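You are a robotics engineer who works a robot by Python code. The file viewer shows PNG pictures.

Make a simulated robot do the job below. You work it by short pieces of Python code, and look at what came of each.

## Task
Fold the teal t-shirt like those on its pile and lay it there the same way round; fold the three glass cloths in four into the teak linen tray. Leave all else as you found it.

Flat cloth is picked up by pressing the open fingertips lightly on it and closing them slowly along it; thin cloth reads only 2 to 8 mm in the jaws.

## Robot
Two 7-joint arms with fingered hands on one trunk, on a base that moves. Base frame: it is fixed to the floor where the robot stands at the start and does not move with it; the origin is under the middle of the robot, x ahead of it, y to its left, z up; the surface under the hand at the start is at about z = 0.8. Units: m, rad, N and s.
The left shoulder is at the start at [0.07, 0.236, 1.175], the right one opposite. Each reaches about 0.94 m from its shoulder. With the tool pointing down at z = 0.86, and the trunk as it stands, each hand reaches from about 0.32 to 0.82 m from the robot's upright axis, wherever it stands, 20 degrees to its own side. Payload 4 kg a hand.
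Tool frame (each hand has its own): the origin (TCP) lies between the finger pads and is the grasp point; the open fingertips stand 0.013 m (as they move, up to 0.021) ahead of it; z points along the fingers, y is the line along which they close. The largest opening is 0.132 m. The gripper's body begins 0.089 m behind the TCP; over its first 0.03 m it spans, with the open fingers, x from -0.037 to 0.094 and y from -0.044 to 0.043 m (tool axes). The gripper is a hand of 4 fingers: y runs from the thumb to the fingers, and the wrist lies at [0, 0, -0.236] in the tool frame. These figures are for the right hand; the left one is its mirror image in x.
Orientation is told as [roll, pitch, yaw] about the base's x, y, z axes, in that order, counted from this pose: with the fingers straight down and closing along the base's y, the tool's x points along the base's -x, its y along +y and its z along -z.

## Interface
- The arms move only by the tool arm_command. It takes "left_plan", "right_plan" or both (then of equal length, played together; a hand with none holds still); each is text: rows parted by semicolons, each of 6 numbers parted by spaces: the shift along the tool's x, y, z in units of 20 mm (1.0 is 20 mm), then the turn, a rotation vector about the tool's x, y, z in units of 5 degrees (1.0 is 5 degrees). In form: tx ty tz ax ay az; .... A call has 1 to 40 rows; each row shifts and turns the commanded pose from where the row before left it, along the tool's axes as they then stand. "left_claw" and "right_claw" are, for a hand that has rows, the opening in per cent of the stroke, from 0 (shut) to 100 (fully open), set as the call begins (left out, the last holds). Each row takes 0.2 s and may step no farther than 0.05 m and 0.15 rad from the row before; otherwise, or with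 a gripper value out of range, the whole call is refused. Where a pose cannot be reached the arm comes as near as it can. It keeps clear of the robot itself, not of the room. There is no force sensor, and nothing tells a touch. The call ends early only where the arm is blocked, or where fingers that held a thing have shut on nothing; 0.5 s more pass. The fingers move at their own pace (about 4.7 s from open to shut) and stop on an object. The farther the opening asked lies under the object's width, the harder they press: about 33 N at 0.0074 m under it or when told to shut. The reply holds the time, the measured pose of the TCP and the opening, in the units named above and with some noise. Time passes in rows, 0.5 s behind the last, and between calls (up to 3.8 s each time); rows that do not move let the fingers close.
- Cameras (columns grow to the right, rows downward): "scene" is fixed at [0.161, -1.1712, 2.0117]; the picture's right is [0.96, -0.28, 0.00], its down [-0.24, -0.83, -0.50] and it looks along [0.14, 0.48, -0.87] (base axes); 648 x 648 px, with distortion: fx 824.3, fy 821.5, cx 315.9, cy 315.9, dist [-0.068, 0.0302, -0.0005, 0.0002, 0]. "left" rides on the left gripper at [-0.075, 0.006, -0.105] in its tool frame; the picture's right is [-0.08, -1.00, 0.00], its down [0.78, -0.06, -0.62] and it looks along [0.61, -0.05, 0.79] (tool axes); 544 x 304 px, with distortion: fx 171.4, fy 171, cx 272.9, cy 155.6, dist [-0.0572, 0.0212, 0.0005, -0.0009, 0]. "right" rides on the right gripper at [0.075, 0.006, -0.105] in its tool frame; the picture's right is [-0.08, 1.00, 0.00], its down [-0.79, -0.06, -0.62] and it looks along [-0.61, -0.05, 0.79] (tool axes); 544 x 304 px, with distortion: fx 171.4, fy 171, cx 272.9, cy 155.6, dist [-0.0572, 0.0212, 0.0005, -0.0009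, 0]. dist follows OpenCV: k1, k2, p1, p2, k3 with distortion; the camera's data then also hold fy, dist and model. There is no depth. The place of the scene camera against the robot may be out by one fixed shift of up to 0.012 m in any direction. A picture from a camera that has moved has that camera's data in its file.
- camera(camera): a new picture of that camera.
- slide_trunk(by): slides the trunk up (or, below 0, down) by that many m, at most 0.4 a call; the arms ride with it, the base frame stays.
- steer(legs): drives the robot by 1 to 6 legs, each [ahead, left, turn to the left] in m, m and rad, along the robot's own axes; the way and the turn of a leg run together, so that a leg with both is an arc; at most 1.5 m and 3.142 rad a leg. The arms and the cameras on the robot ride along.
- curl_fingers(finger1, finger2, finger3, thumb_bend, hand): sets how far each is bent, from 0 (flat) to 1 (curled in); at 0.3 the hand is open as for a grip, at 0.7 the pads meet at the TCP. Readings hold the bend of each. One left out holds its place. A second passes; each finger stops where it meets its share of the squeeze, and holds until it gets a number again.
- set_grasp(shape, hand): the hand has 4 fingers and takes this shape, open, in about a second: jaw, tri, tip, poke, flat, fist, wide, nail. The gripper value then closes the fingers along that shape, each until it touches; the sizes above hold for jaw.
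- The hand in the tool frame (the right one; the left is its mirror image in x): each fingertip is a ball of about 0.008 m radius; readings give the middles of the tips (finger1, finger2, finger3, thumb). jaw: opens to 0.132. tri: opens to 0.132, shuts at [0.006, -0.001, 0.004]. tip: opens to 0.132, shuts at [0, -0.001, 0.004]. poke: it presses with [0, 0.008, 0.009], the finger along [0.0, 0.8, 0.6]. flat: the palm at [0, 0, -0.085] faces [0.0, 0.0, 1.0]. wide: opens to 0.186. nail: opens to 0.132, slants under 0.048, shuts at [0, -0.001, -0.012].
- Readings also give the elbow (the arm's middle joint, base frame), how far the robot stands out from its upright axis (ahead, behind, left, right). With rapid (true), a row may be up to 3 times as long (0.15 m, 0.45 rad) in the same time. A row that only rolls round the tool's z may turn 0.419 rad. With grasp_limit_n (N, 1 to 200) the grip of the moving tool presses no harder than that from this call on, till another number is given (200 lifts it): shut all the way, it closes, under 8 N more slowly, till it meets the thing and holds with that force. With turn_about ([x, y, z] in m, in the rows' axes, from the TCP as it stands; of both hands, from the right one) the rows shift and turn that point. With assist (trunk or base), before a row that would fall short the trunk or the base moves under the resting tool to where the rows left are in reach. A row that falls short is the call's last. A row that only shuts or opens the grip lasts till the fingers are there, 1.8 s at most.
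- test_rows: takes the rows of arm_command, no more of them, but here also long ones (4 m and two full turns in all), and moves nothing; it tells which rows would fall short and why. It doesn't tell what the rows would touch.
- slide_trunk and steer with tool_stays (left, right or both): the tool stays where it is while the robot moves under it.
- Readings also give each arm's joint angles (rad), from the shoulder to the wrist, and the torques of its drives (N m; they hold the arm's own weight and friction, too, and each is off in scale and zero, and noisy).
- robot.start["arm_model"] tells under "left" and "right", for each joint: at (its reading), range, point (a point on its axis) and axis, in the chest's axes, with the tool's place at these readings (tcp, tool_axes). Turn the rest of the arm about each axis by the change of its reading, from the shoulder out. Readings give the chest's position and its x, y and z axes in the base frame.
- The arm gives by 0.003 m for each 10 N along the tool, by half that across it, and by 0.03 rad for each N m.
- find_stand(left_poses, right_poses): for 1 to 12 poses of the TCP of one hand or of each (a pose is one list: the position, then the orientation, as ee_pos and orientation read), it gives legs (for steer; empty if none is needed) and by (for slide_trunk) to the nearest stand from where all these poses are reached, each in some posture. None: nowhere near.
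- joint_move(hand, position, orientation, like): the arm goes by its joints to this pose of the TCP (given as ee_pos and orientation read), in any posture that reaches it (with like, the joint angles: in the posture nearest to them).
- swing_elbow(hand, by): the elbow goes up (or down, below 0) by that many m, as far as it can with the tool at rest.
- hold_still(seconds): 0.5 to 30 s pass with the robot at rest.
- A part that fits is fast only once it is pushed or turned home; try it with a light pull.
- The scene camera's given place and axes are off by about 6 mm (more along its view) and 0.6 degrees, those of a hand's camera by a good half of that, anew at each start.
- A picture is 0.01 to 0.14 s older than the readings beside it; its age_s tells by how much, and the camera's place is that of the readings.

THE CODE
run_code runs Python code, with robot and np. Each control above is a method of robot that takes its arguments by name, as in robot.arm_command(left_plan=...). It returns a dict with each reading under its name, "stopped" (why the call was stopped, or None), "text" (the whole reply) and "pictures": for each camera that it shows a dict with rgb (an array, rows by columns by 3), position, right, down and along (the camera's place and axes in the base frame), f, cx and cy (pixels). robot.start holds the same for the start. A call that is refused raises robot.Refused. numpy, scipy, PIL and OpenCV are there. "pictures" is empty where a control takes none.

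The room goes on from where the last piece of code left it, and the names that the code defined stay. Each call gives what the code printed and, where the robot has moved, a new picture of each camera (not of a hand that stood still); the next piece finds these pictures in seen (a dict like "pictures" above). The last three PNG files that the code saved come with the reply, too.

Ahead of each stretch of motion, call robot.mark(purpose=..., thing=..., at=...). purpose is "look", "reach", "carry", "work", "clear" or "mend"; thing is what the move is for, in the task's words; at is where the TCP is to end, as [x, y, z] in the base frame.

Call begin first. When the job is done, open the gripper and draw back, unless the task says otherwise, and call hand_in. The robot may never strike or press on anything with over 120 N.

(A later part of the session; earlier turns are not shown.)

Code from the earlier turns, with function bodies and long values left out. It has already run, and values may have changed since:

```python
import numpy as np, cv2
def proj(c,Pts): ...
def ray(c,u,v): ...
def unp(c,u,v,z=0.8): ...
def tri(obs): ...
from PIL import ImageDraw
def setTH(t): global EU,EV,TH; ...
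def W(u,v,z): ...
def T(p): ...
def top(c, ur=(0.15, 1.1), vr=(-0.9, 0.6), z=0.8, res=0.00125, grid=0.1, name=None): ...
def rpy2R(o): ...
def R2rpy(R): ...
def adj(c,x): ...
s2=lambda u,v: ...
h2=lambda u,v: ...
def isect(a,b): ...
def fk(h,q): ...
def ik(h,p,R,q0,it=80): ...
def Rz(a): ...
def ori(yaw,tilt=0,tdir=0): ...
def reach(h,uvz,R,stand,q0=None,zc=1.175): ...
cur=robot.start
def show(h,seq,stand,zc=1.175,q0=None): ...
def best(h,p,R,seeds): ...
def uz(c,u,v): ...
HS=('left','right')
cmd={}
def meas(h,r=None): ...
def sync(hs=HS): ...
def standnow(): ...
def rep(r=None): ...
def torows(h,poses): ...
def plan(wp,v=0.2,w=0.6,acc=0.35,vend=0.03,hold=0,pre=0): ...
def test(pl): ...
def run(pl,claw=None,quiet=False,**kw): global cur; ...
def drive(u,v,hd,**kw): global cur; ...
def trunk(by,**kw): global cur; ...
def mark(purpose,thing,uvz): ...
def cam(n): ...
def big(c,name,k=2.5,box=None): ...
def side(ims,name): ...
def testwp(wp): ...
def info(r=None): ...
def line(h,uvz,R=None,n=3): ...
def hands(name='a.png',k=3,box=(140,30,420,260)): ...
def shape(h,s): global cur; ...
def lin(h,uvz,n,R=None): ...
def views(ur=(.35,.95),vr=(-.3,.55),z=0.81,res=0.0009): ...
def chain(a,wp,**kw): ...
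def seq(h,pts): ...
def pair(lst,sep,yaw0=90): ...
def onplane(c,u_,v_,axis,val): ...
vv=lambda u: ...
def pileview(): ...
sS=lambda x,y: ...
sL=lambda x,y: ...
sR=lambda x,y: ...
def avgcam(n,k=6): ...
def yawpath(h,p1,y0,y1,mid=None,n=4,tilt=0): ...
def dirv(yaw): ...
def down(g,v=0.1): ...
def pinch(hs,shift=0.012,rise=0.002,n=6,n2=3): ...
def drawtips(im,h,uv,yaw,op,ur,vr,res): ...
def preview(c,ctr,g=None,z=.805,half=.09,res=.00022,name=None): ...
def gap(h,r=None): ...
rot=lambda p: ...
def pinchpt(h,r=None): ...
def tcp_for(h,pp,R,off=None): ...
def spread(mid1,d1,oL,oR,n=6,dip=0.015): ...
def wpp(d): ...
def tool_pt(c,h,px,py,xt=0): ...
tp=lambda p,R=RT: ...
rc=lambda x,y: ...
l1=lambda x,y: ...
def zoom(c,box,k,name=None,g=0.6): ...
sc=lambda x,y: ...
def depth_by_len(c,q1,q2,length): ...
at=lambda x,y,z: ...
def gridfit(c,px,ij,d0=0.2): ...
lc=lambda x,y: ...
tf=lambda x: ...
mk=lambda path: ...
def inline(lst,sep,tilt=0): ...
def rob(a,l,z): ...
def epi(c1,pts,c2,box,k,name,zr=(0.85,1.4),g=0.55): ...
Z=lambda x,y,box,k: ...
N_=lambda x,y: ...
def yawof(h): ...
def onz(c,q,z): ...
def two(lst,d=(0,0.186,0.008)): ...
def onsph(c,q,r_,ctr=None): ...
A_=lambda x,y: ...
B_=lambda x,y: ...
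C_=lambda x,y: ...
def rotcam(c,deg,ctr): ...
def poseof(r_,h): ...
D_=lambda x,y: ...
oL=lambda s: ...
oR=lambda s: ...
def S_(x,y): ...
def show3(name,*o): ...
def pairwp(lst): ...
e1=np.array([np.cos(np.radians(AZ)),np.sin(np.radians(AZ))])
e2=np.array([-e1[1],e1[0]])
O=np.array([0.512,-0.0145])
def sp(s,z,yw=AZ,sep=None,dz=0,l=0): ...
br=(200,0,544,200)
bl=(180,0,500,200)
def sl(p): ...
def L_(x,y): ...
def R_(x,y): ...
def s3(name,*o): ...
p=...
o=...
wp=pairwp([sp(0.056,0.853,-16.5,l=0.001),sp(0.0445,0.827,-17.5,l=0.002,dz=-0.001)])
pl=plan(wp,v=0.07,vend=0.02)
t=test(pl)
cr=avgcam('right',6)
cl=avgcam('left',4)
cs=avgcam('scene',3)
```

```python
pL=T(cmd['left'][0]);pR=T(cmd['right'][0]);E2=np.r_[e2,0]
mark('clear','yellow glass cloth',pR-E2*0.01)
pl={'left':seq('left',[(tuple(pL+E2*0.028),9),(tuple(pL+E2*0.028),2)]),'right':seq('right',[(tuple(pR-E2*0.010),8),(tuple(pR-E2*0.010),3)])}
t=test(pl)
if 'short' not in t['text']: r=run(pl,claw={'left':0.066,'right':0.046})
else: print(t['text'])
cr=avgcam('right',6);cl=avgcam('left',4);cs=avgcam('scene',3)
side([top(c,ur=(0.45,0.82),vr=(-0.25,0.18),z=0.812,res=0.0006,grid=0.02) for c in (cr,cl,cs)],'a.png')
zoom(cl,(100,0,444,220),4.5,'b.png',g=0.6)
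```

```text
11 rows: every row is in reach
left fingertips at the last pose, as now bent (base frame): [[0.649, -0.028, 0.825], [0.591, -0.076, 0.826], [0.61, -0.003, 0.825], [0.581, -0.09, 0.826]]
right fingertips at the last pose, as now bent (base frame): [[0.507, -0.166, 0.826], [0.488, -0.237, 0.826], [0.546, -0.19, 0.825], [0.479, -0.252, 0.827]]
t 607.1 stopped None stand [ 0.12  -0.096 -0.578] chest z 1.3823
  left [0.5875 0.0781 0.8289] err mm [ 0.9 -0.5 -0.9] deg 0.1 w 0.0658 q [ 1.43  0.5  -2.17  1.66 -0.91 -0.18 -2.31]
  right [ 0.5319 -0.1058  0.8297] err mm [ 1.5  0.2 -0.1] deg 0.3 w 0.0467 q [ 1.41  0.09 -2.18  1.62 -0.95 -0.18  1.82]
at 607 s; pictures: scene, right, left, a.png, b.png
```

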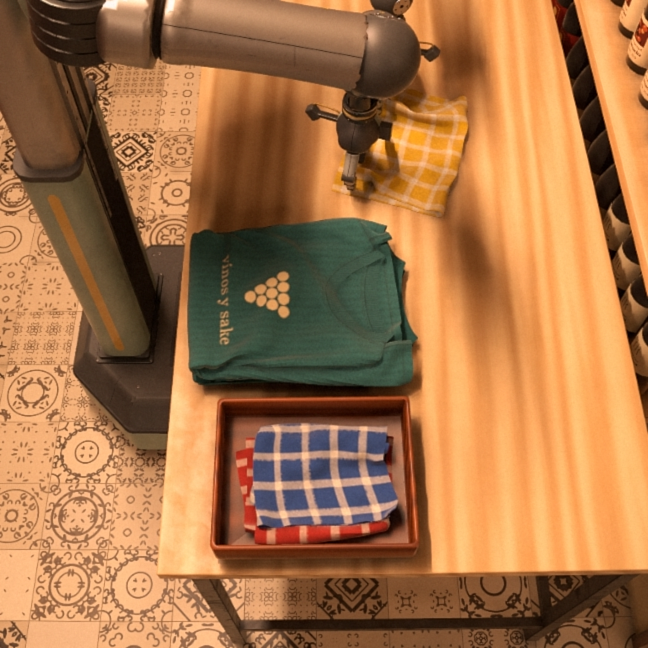

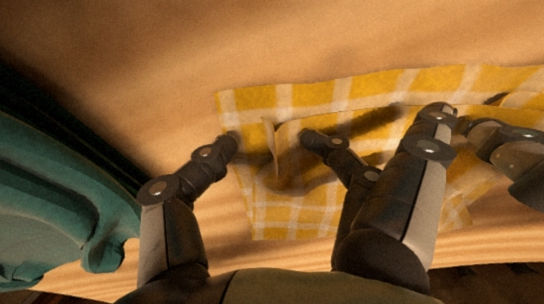

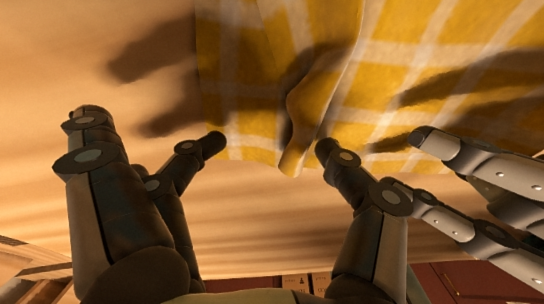

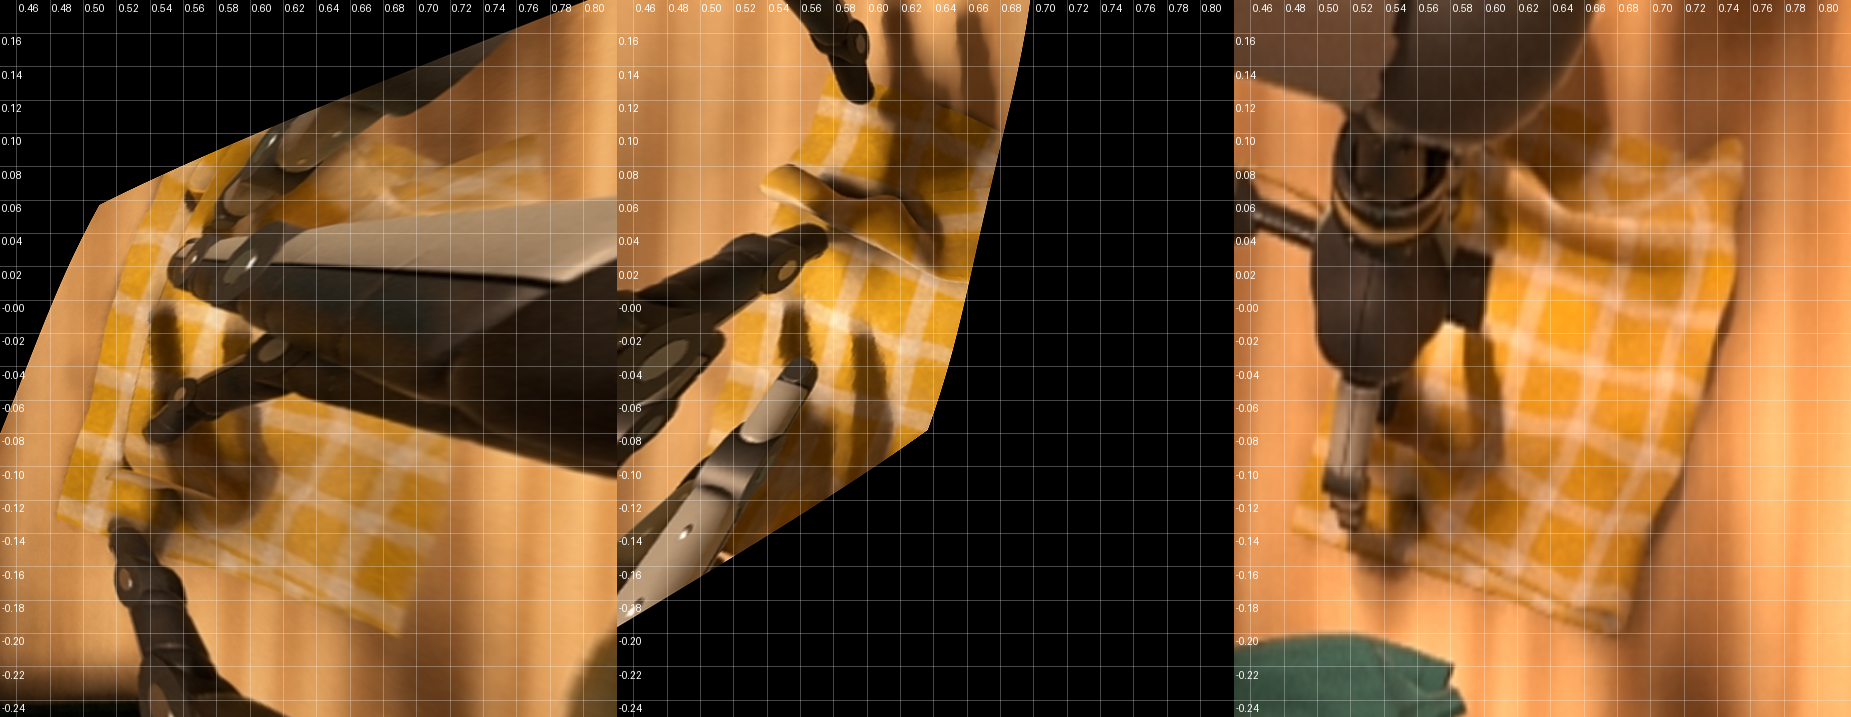

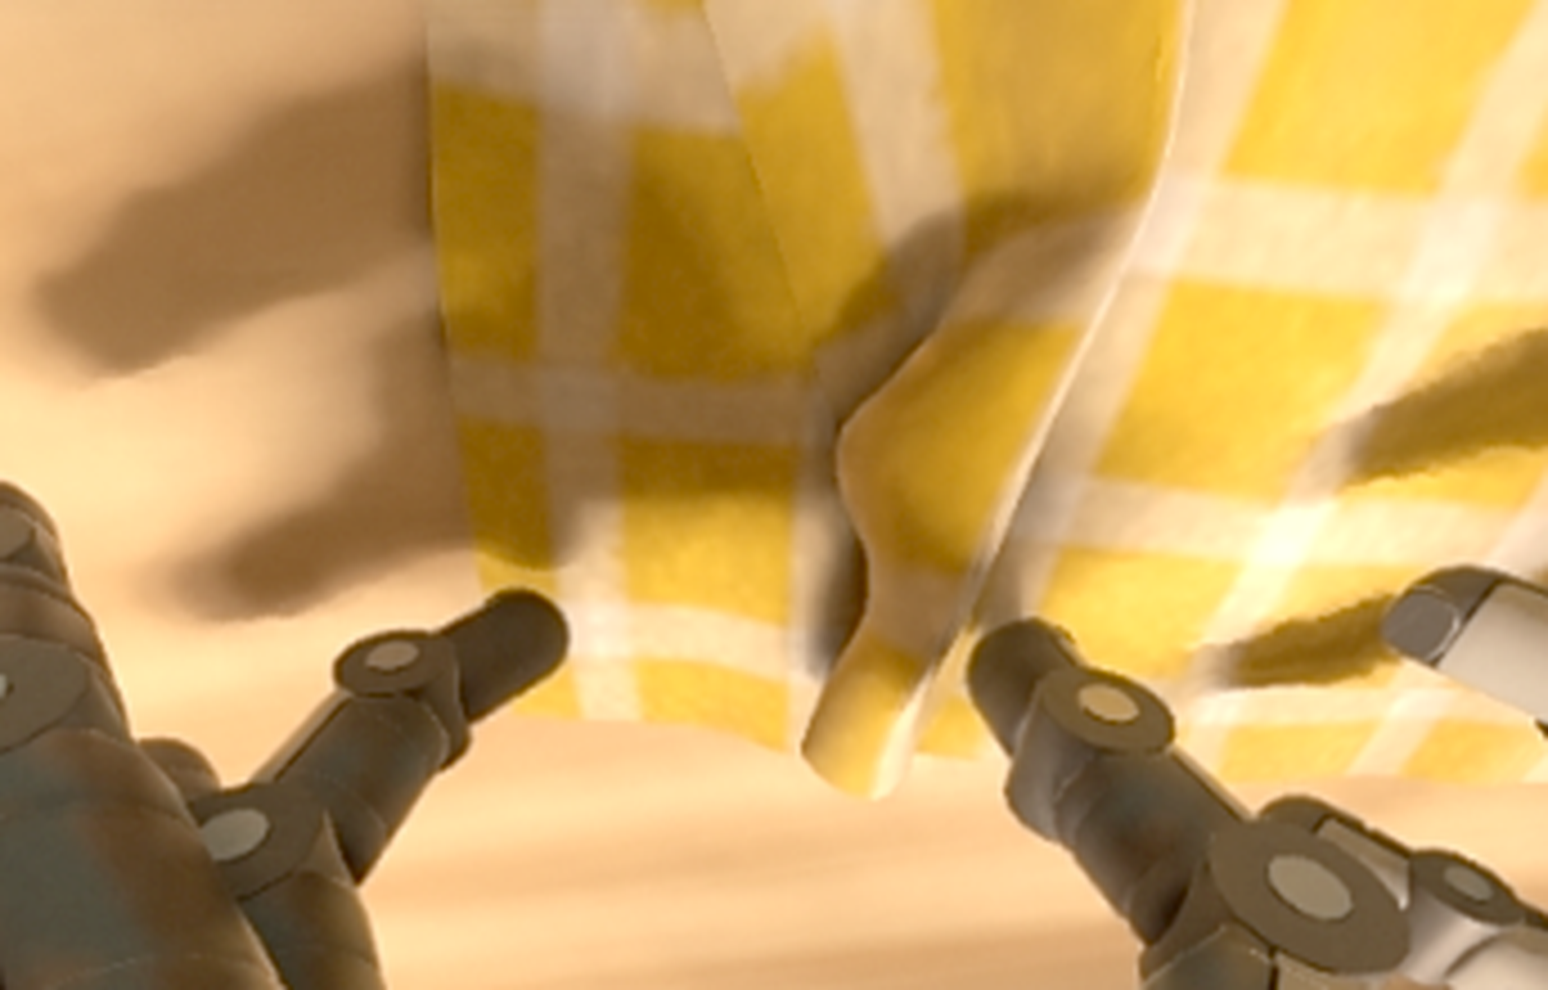

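```python
def q(s,l,z): p=O+e1*s+e2*l;return (p[0],p[1],z)
RL=ori(-17,1.5,73);RR=ori(-17,1.5,73)
mark('reach','yellow glass cloth',q(0.018,0.018,0.862))
pl=plan({'left':[(q(0.055,0.108,0.875),ori(-17.5)),(q(0.145,0.085,0.888),RL),(q(0.185,0.024,0.868),RL)],
         'right':[(q(0.041,-0.085,0.872),ori(-17.5)),(q(0.03,-0.055,0.882),RR),(q(0.018,0.018,0.862),RR)]},v=0.14,vend=0.03)
t=test(pl)
if 'short' not in t['text']: r=run(pl,claw={'left':0.046,'right':0.046})
else: print(t['text'])
cr=avgcam('right',6);cl=avgcam('left',4);cs=avgcam('scene',3)
side([top(c,ur=(0.45,0.82),vr=(-0.25,0.18),z=0.812,res=0.0006,grid=0.02) for c in (cr,cl,cs)],'a.png')
```

```text
10 rows: every row is in reach
left fingertips at the last pose, as now bent (base frame): [[0.737, -0.149, 0.882], [0.685, -0.189, 0.863], [0.697, -0.127, 0.88], [0.64, -0.259, 0.862]]
right fingertips at the last pose, as now bent (base frame): [[0.551, -0.046, 0.877], [0.532, -0.118, 0.857], [0.589, -0.07, 0.876], [0.498, -0.172, 0.858]]
t 609.6 stopped None stand [ 0.12  -0.096 -0.578] chest z 1.3822
  left [ 0.6982 -0.0402  0.8675] err mm [ 1.2 -1.  -0.5] deg 0.2 w 0.046 q [ 1.45  0.09 -2.09  1.12 -1.05  0.09 -2.34]
  right [ 0.5347 -0.0023  0.8618] err mm [ 0.6 -0.6 -0.2] deg 0.3 w 0.0467 q [ 1.43 -0.14 -2.1   1.45 -1.03 -0.1   1.9 ]
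at 610 s; pictures: scene, right, left, a.png
```

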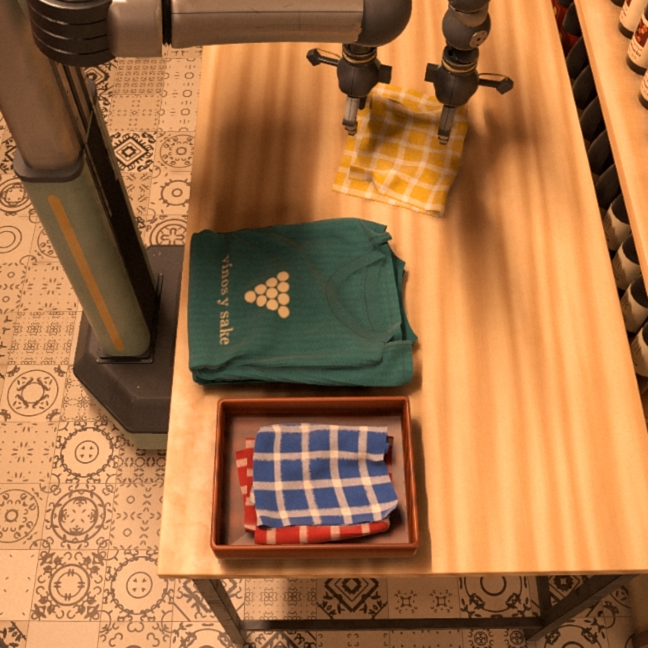

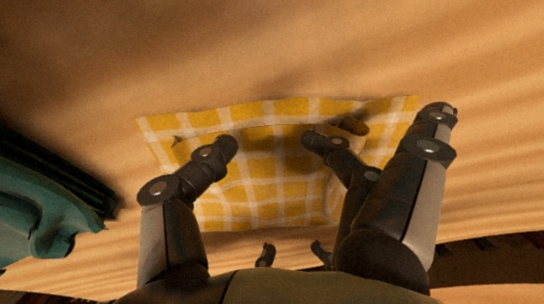

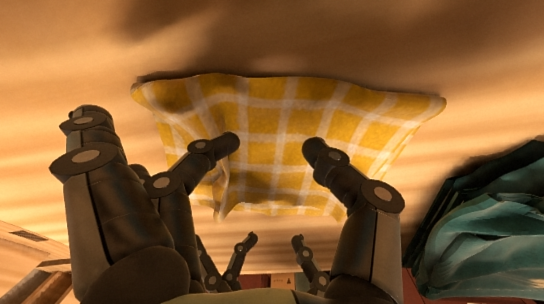

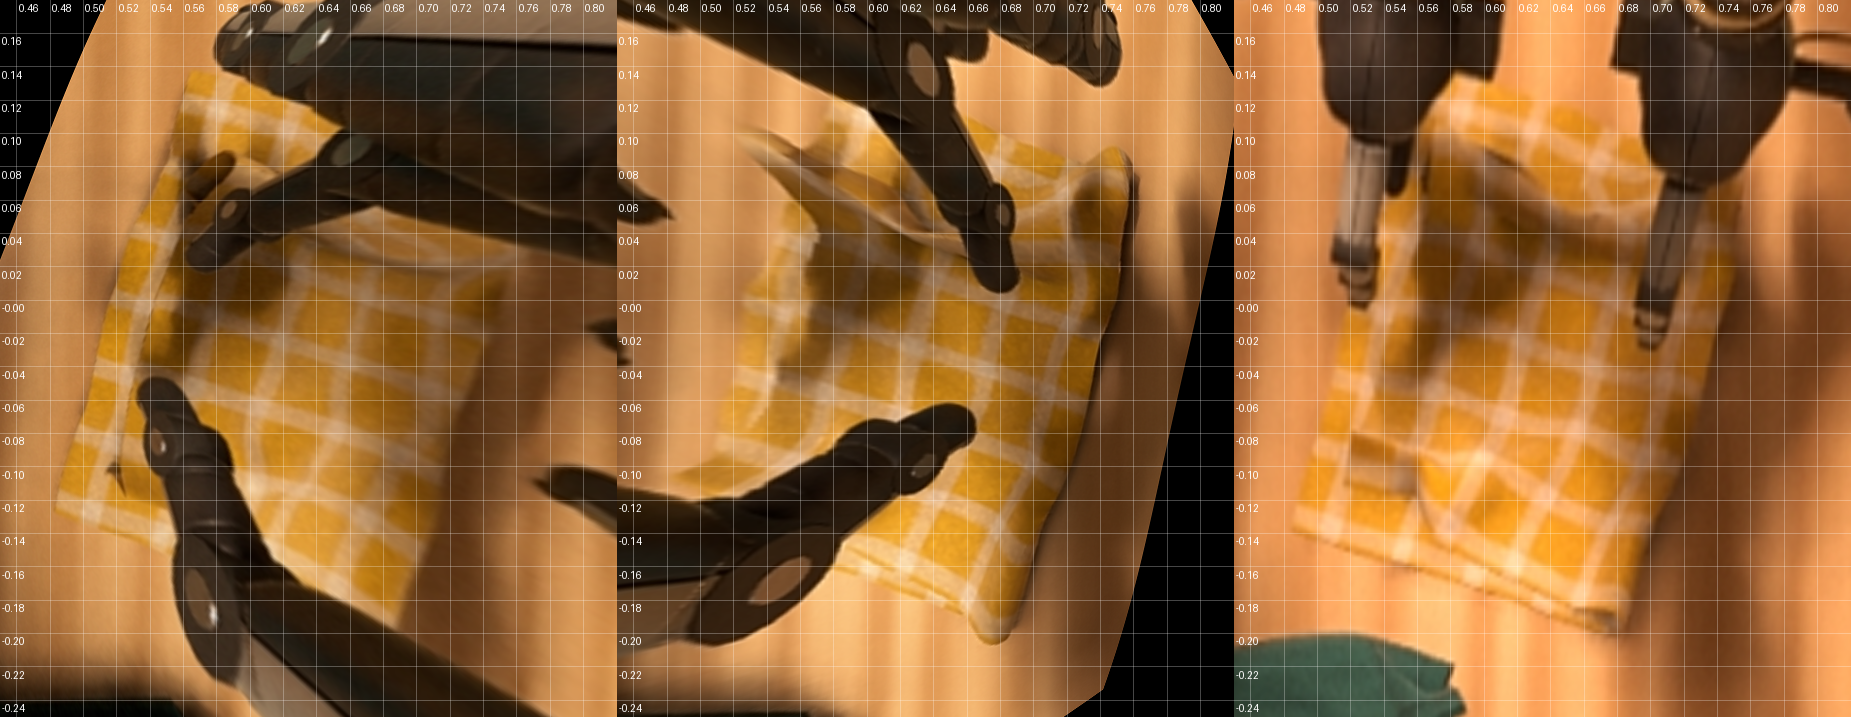

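```python
gR=((0.5345,0.0005),-15,0.046);gL=((0.7145,-0.047),-15,0.046)
side([preview(cr,(0.545,0.0),g=gR,z=0.809,half=0.07,res=0.00017),preview(cl,(0.71,-0.045),g=gL,z=0.815,half=0.07,res=0.00017)],'a.png')
bl=(110,50,470,230);br=(120,80,440,240)
zoom(cl,bl,4.5,'b.png',g=0.8);zoom(cr,br,5,'c.png',g=0.8)
```

```text
at 610 s; pictures: a.png, b.png, c.png
```

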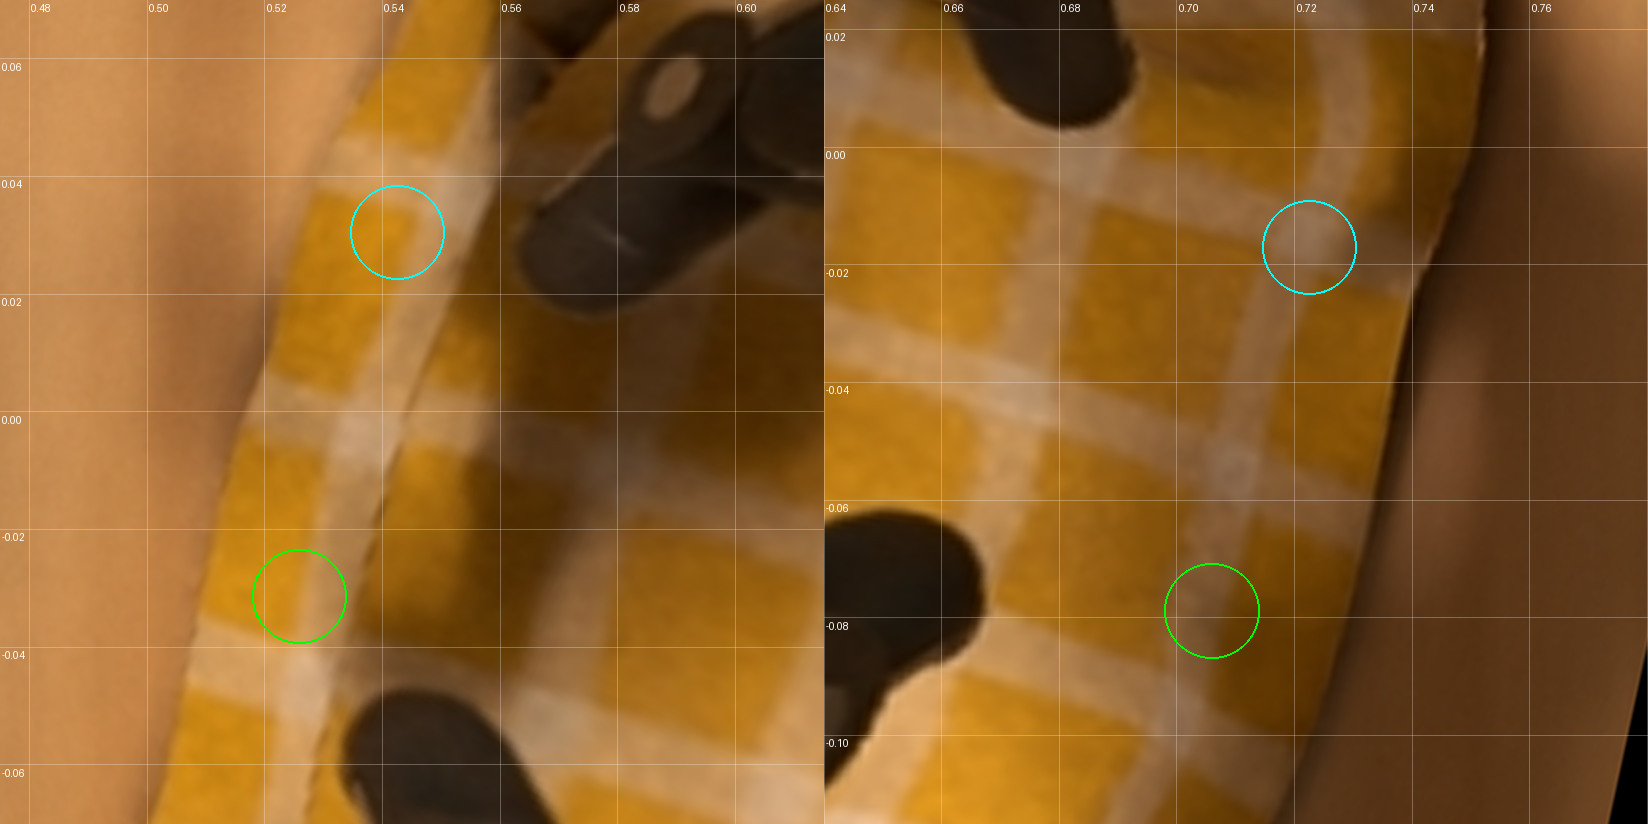

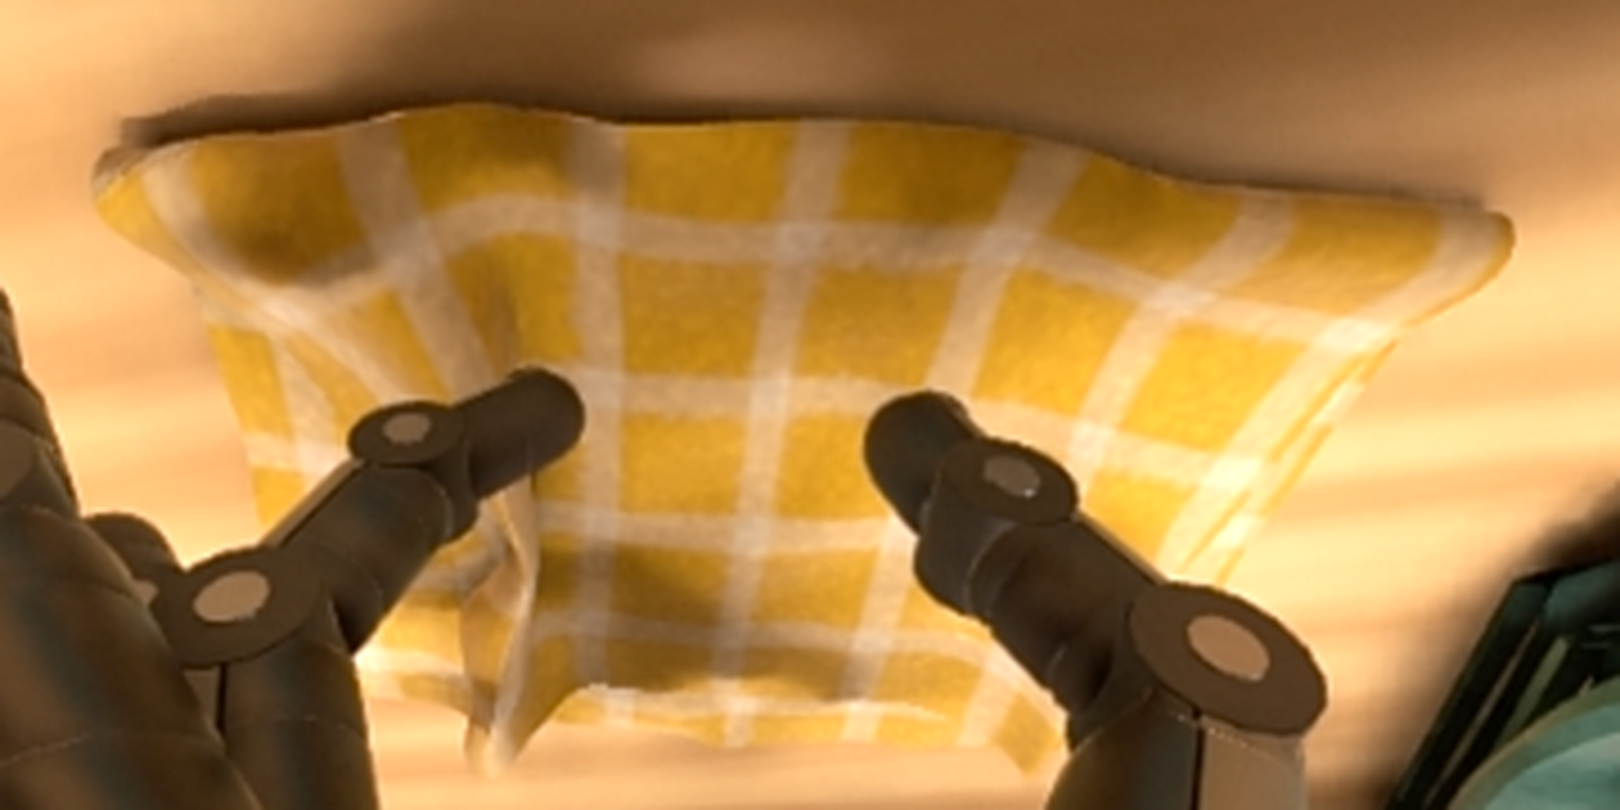

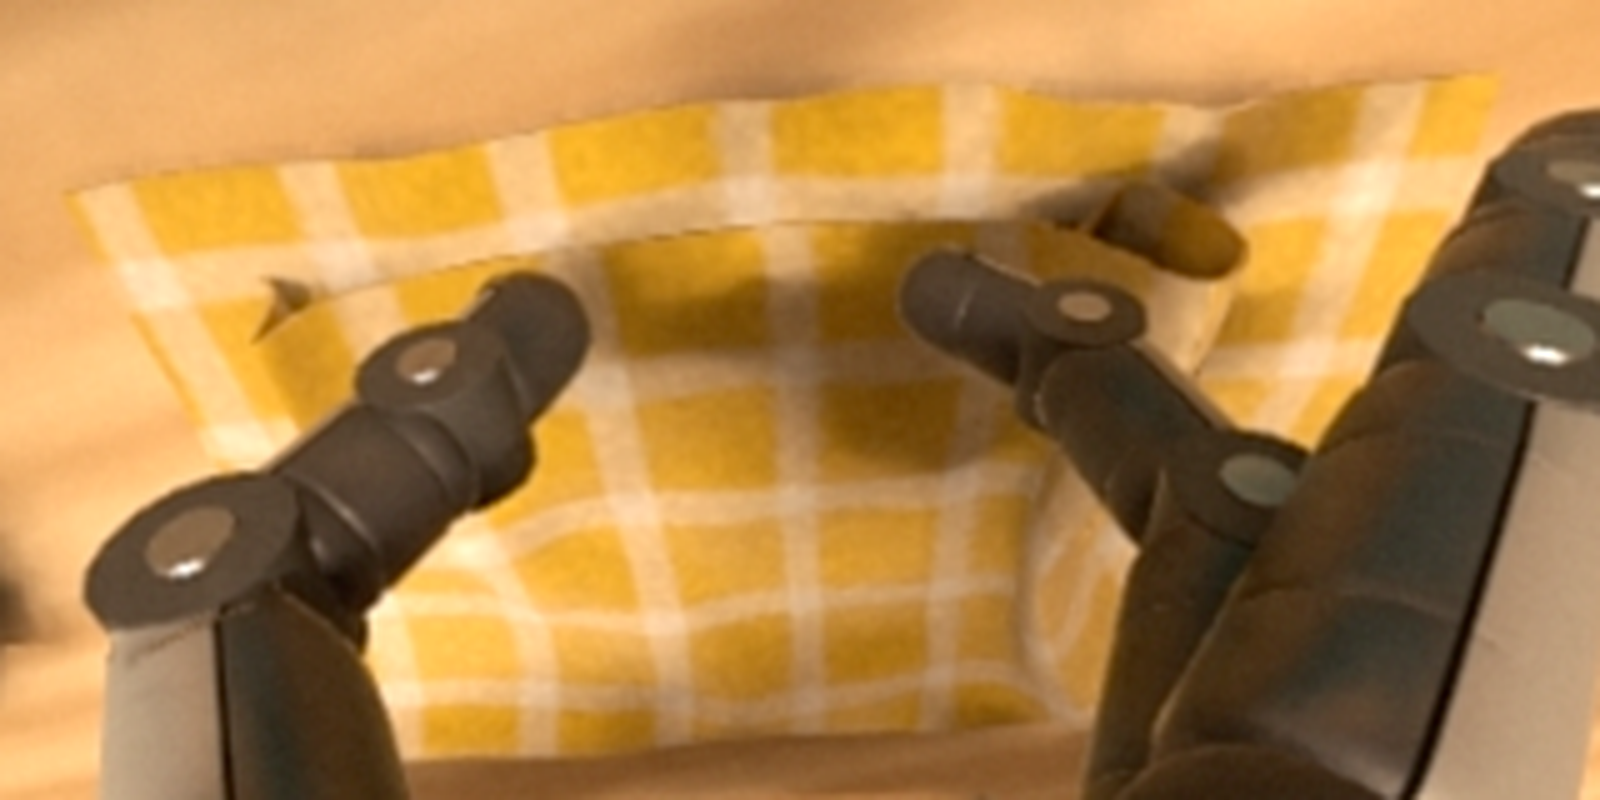

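```python
RL=ori(-15,1.5,75);RR=ori(-17,1.5,73)
gL=(0.7175,-0.0495);gR=(0.5345,0.005)
mark('reach','yellow glass cloth',(gR[0],gR[1],0.816))
pl=plan({'left':[((gL[0],gL[1],0.838),RL),((gL[0],gL[1],0.8140),RL)],'right':[((gR[0]-0.001,gR[1],0.838),RR),((gR[0],gR[1],0.8162),RR)]},v=0.07,vend=0.012)
t=test(pl)
tq={h:cur[h+'_joint torques'] for h in HS}
if 'short' not in t['text']: r=run(pl)
else: print(t['text'])
for h in HS: print(h,np.round(np.array(cur[h+'_joint torques'])-tq[h],2),cur[h+'_fingertips'])
cr=avgcam('right',6);cl=avgcam('left',4)
side([zoom(cl,(170,70,380,210),4.3,g=0.7),zoom(cr,(170,70,380,210),4.3,g=0.7)],'a.png')
```

```text
6 rows: every row is in reach
left fingertips at the last pose, as now bent (base frame): [[0.751, -0.162, 0.828], [0.696, -0.212, 0.809], [0.71, -0.141, 0.826], [0.664, -0.266, 0.809]]
right fingertips at the last pose, as now bent (base frame): [[0.553, -0.039, 0.831], [0.535, -0.111, 0.812], [0.592, -0.064, 0.831], [0.5, -0.165, 0.812]]
t 611.3 stopped None stand [ 0.12  -0.096 -0.578] chest z 1.3825
  left [ 0.719  -0.0511  0.8156] err mm [ 1.5 -1.6  1.6] deg 0.4 w 0.046 q [ 1.31 -0.07 -2.17  0.76 -0.98  0.19 -2.42]
  right [0.5351 0.0049 0.8185] err mm [ 0.6 -0.1  2.3] deg 0.3 w 0.0473 q [ 1.3  -0.18 -2.1   1.29 -1.01 -0.14  1.79]
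left [-3.27 -1.19 -2.33 -1.05  0.04 -0.06  0.07] [[-0.0232, 0.103, -0.0123], [0.0001, 0.0304, 0.0056], [0.0232, 0.096, -0.0058], [-0.0005, -0.0313, 0.0029]]
right [-2.72 -0.63 -2.49 -0.31  0.08 -0.02 -0.04] [[0.0219, 0.1012, -0.012], [0.0, 0.0312, 0.005], [-0.0234, 0.1021, -0.012], [-0.0004, -0.0332, 0.0026]]
at 611 s; pictures: scene, right, left, a.png
```

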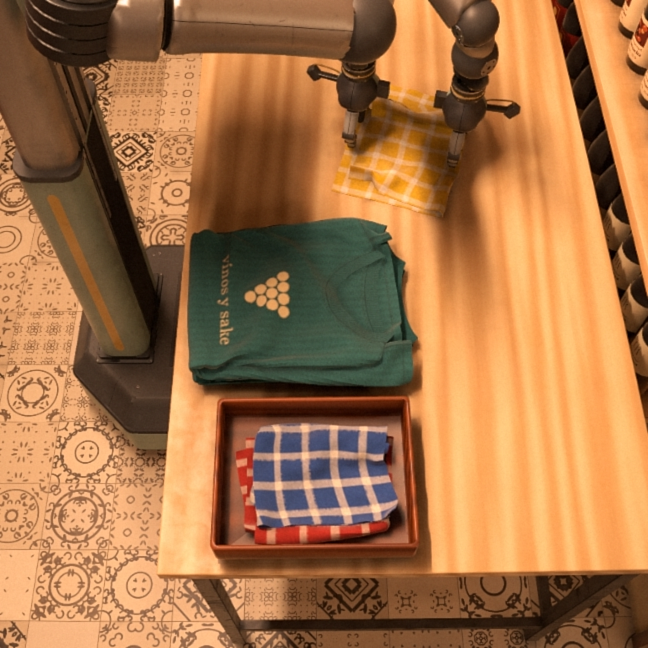

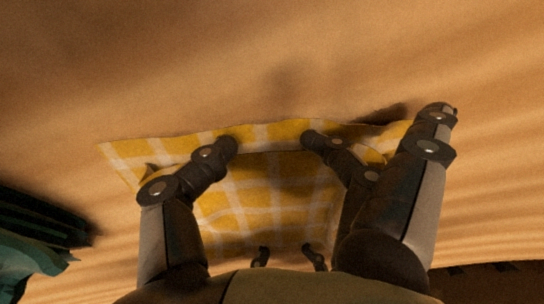

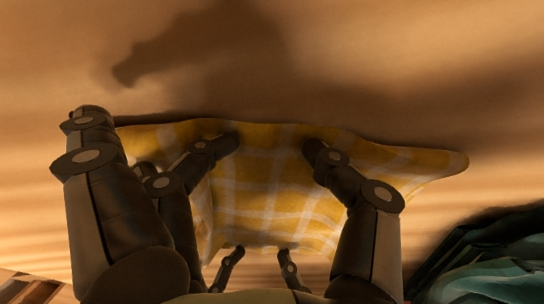

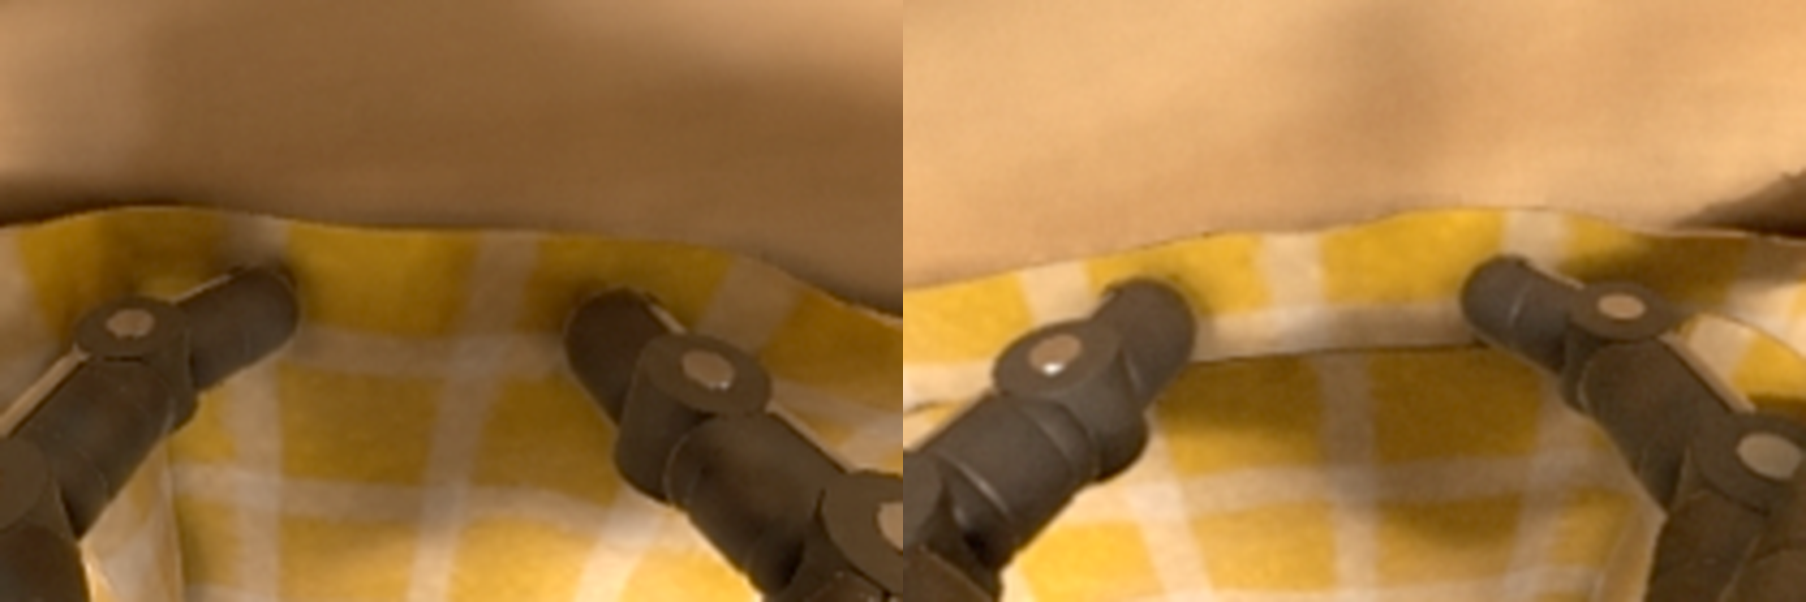

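```python
mark('work','yellow glass cloth',(gR[0],gR[1],0.8157))
pl={'left':seq('left',[((gL[0]-0.001,gL[1],0.8130),3),((gL[0]-0.002,gL[1],0.8130),2)]),'right':seq('right',[((gR[0],gR[1],0.8156),3),((gR[0],gR[1],0.8156),2)])}
r=run(pl,claw={'left':0.02,'right':0.02},grasp_limit_n=15)
print(gap('left'),gap('right'))
cr=avgcam('right',6);cl=avgcam('left',4)
side([zoom(cl,(170,70,380,210),4.3,g=0.7),zoom(cr,(170,70,380,210),4.3,g=0.7)],'a.png')
```

```text
t 613.4 stopped None stand [ 0.12  -0.096 -0.578] chest z 1.3824
  left [ 0.7184 -0.0509  0.8144] err mm [ 2.9 -1.4  1.4] deg 0.3 w 0.012 q [ 1.32 -0.06 -2.17  0.78 -0.98  0.18 -2.42]
  right [0.5356 0.0048 0.8173] err mm [ 1.1 -0.2  1.7] deg 0.3 w 0.0127 q [ 1.3  -0.17 -2.1   1.3  -1.01 -0.14  1.79]
0.023377339455121923 0.022643983748448504
at 614 s; pictures: scene, right, left, a.png
```

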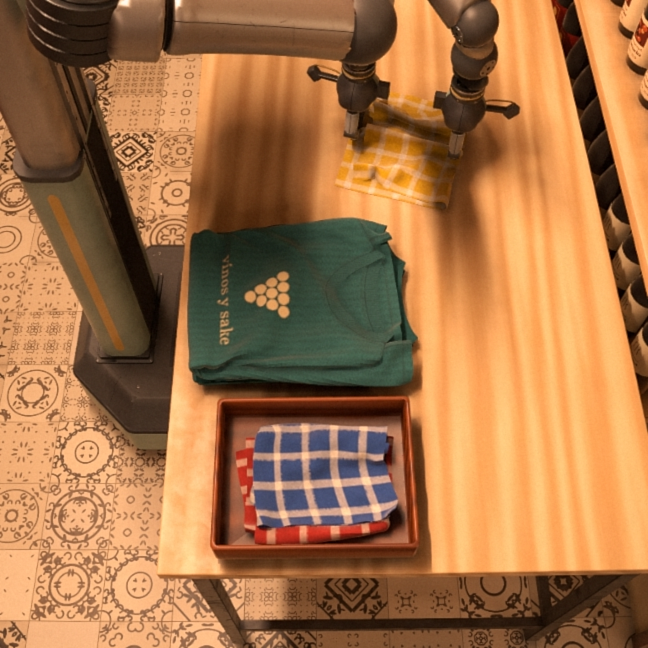

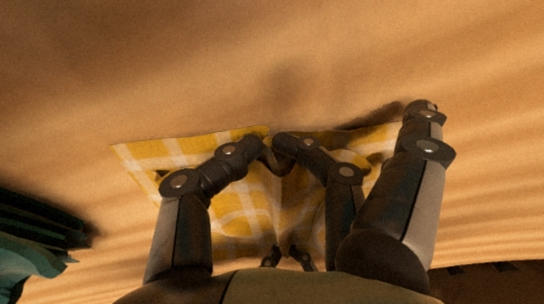

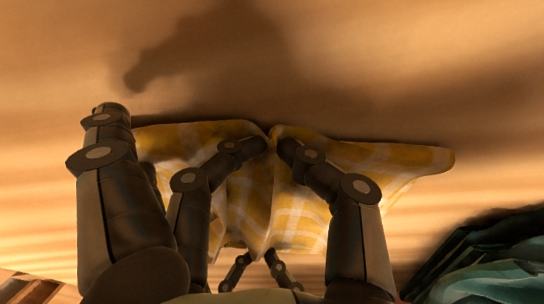

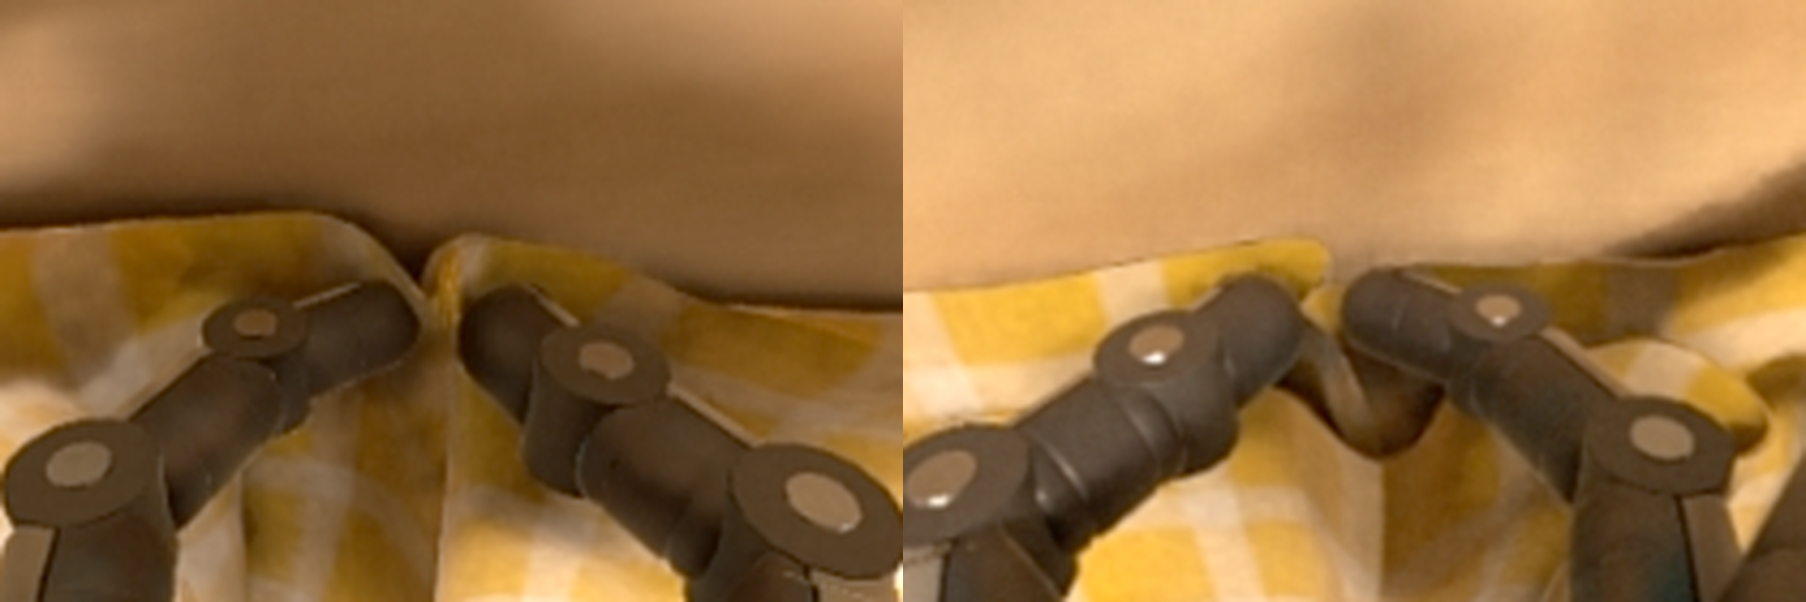

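```python
cr=avgcam('right',12);cl=avgcam('left',8);cs=avgcam('scene',8)
br=(235,110,325,190)
im=zoom(cr,br,14,g=0.6);d=ImageDraw.Draw(im)
p,R=meas('right');tp_=np.array(cur['right_fingertips'])
def pr(c,P,box,k): x=proj(c,np.atleast_2d(P))[0];return ((x[0]+0.5-box[0])*k,(x[1]+0.5-box[1])*k)
mid=p+R@((tp_[1]+tp_[3])/2);print(T(mid),[T(p+R@t_).round(4) for t_ in tp_])
for ds,col in [(0,'red'),(0.005,'cyan'),(0.01,'lime'),(-0.005,'magenta')]:
    for dz in (-0.008,0,0.008,0.016):
        x,y=pr(cr,mid+W(*(np.r_[e1*ds,dz])),br,14);r_=5 if dz==0 else 2;d.ellipse([x-r_,y-r_,x+r_,y+r_],fill=col)
im.save('a.png')
zoom(cl,(215,215,305,285),12,'b.png',g=0.6)
top(cs,ur=(0.47,0.77),vr=(-0.2,0.15),z=0.81,res=0.0004,grid=0.02,name='c.png')
```

```text
[0.53551601 0.00347783 0.81431387] [array([0.5405, 0.0991, 0.8222]), array([0.5386, 0.0143, 0.8134]), array([0.5846, 0.0853, 0.8235]), array([ 0.5324, -0.0074,  0.8152])]
at 614 s; pictures: a.png, b.png, c.png
```

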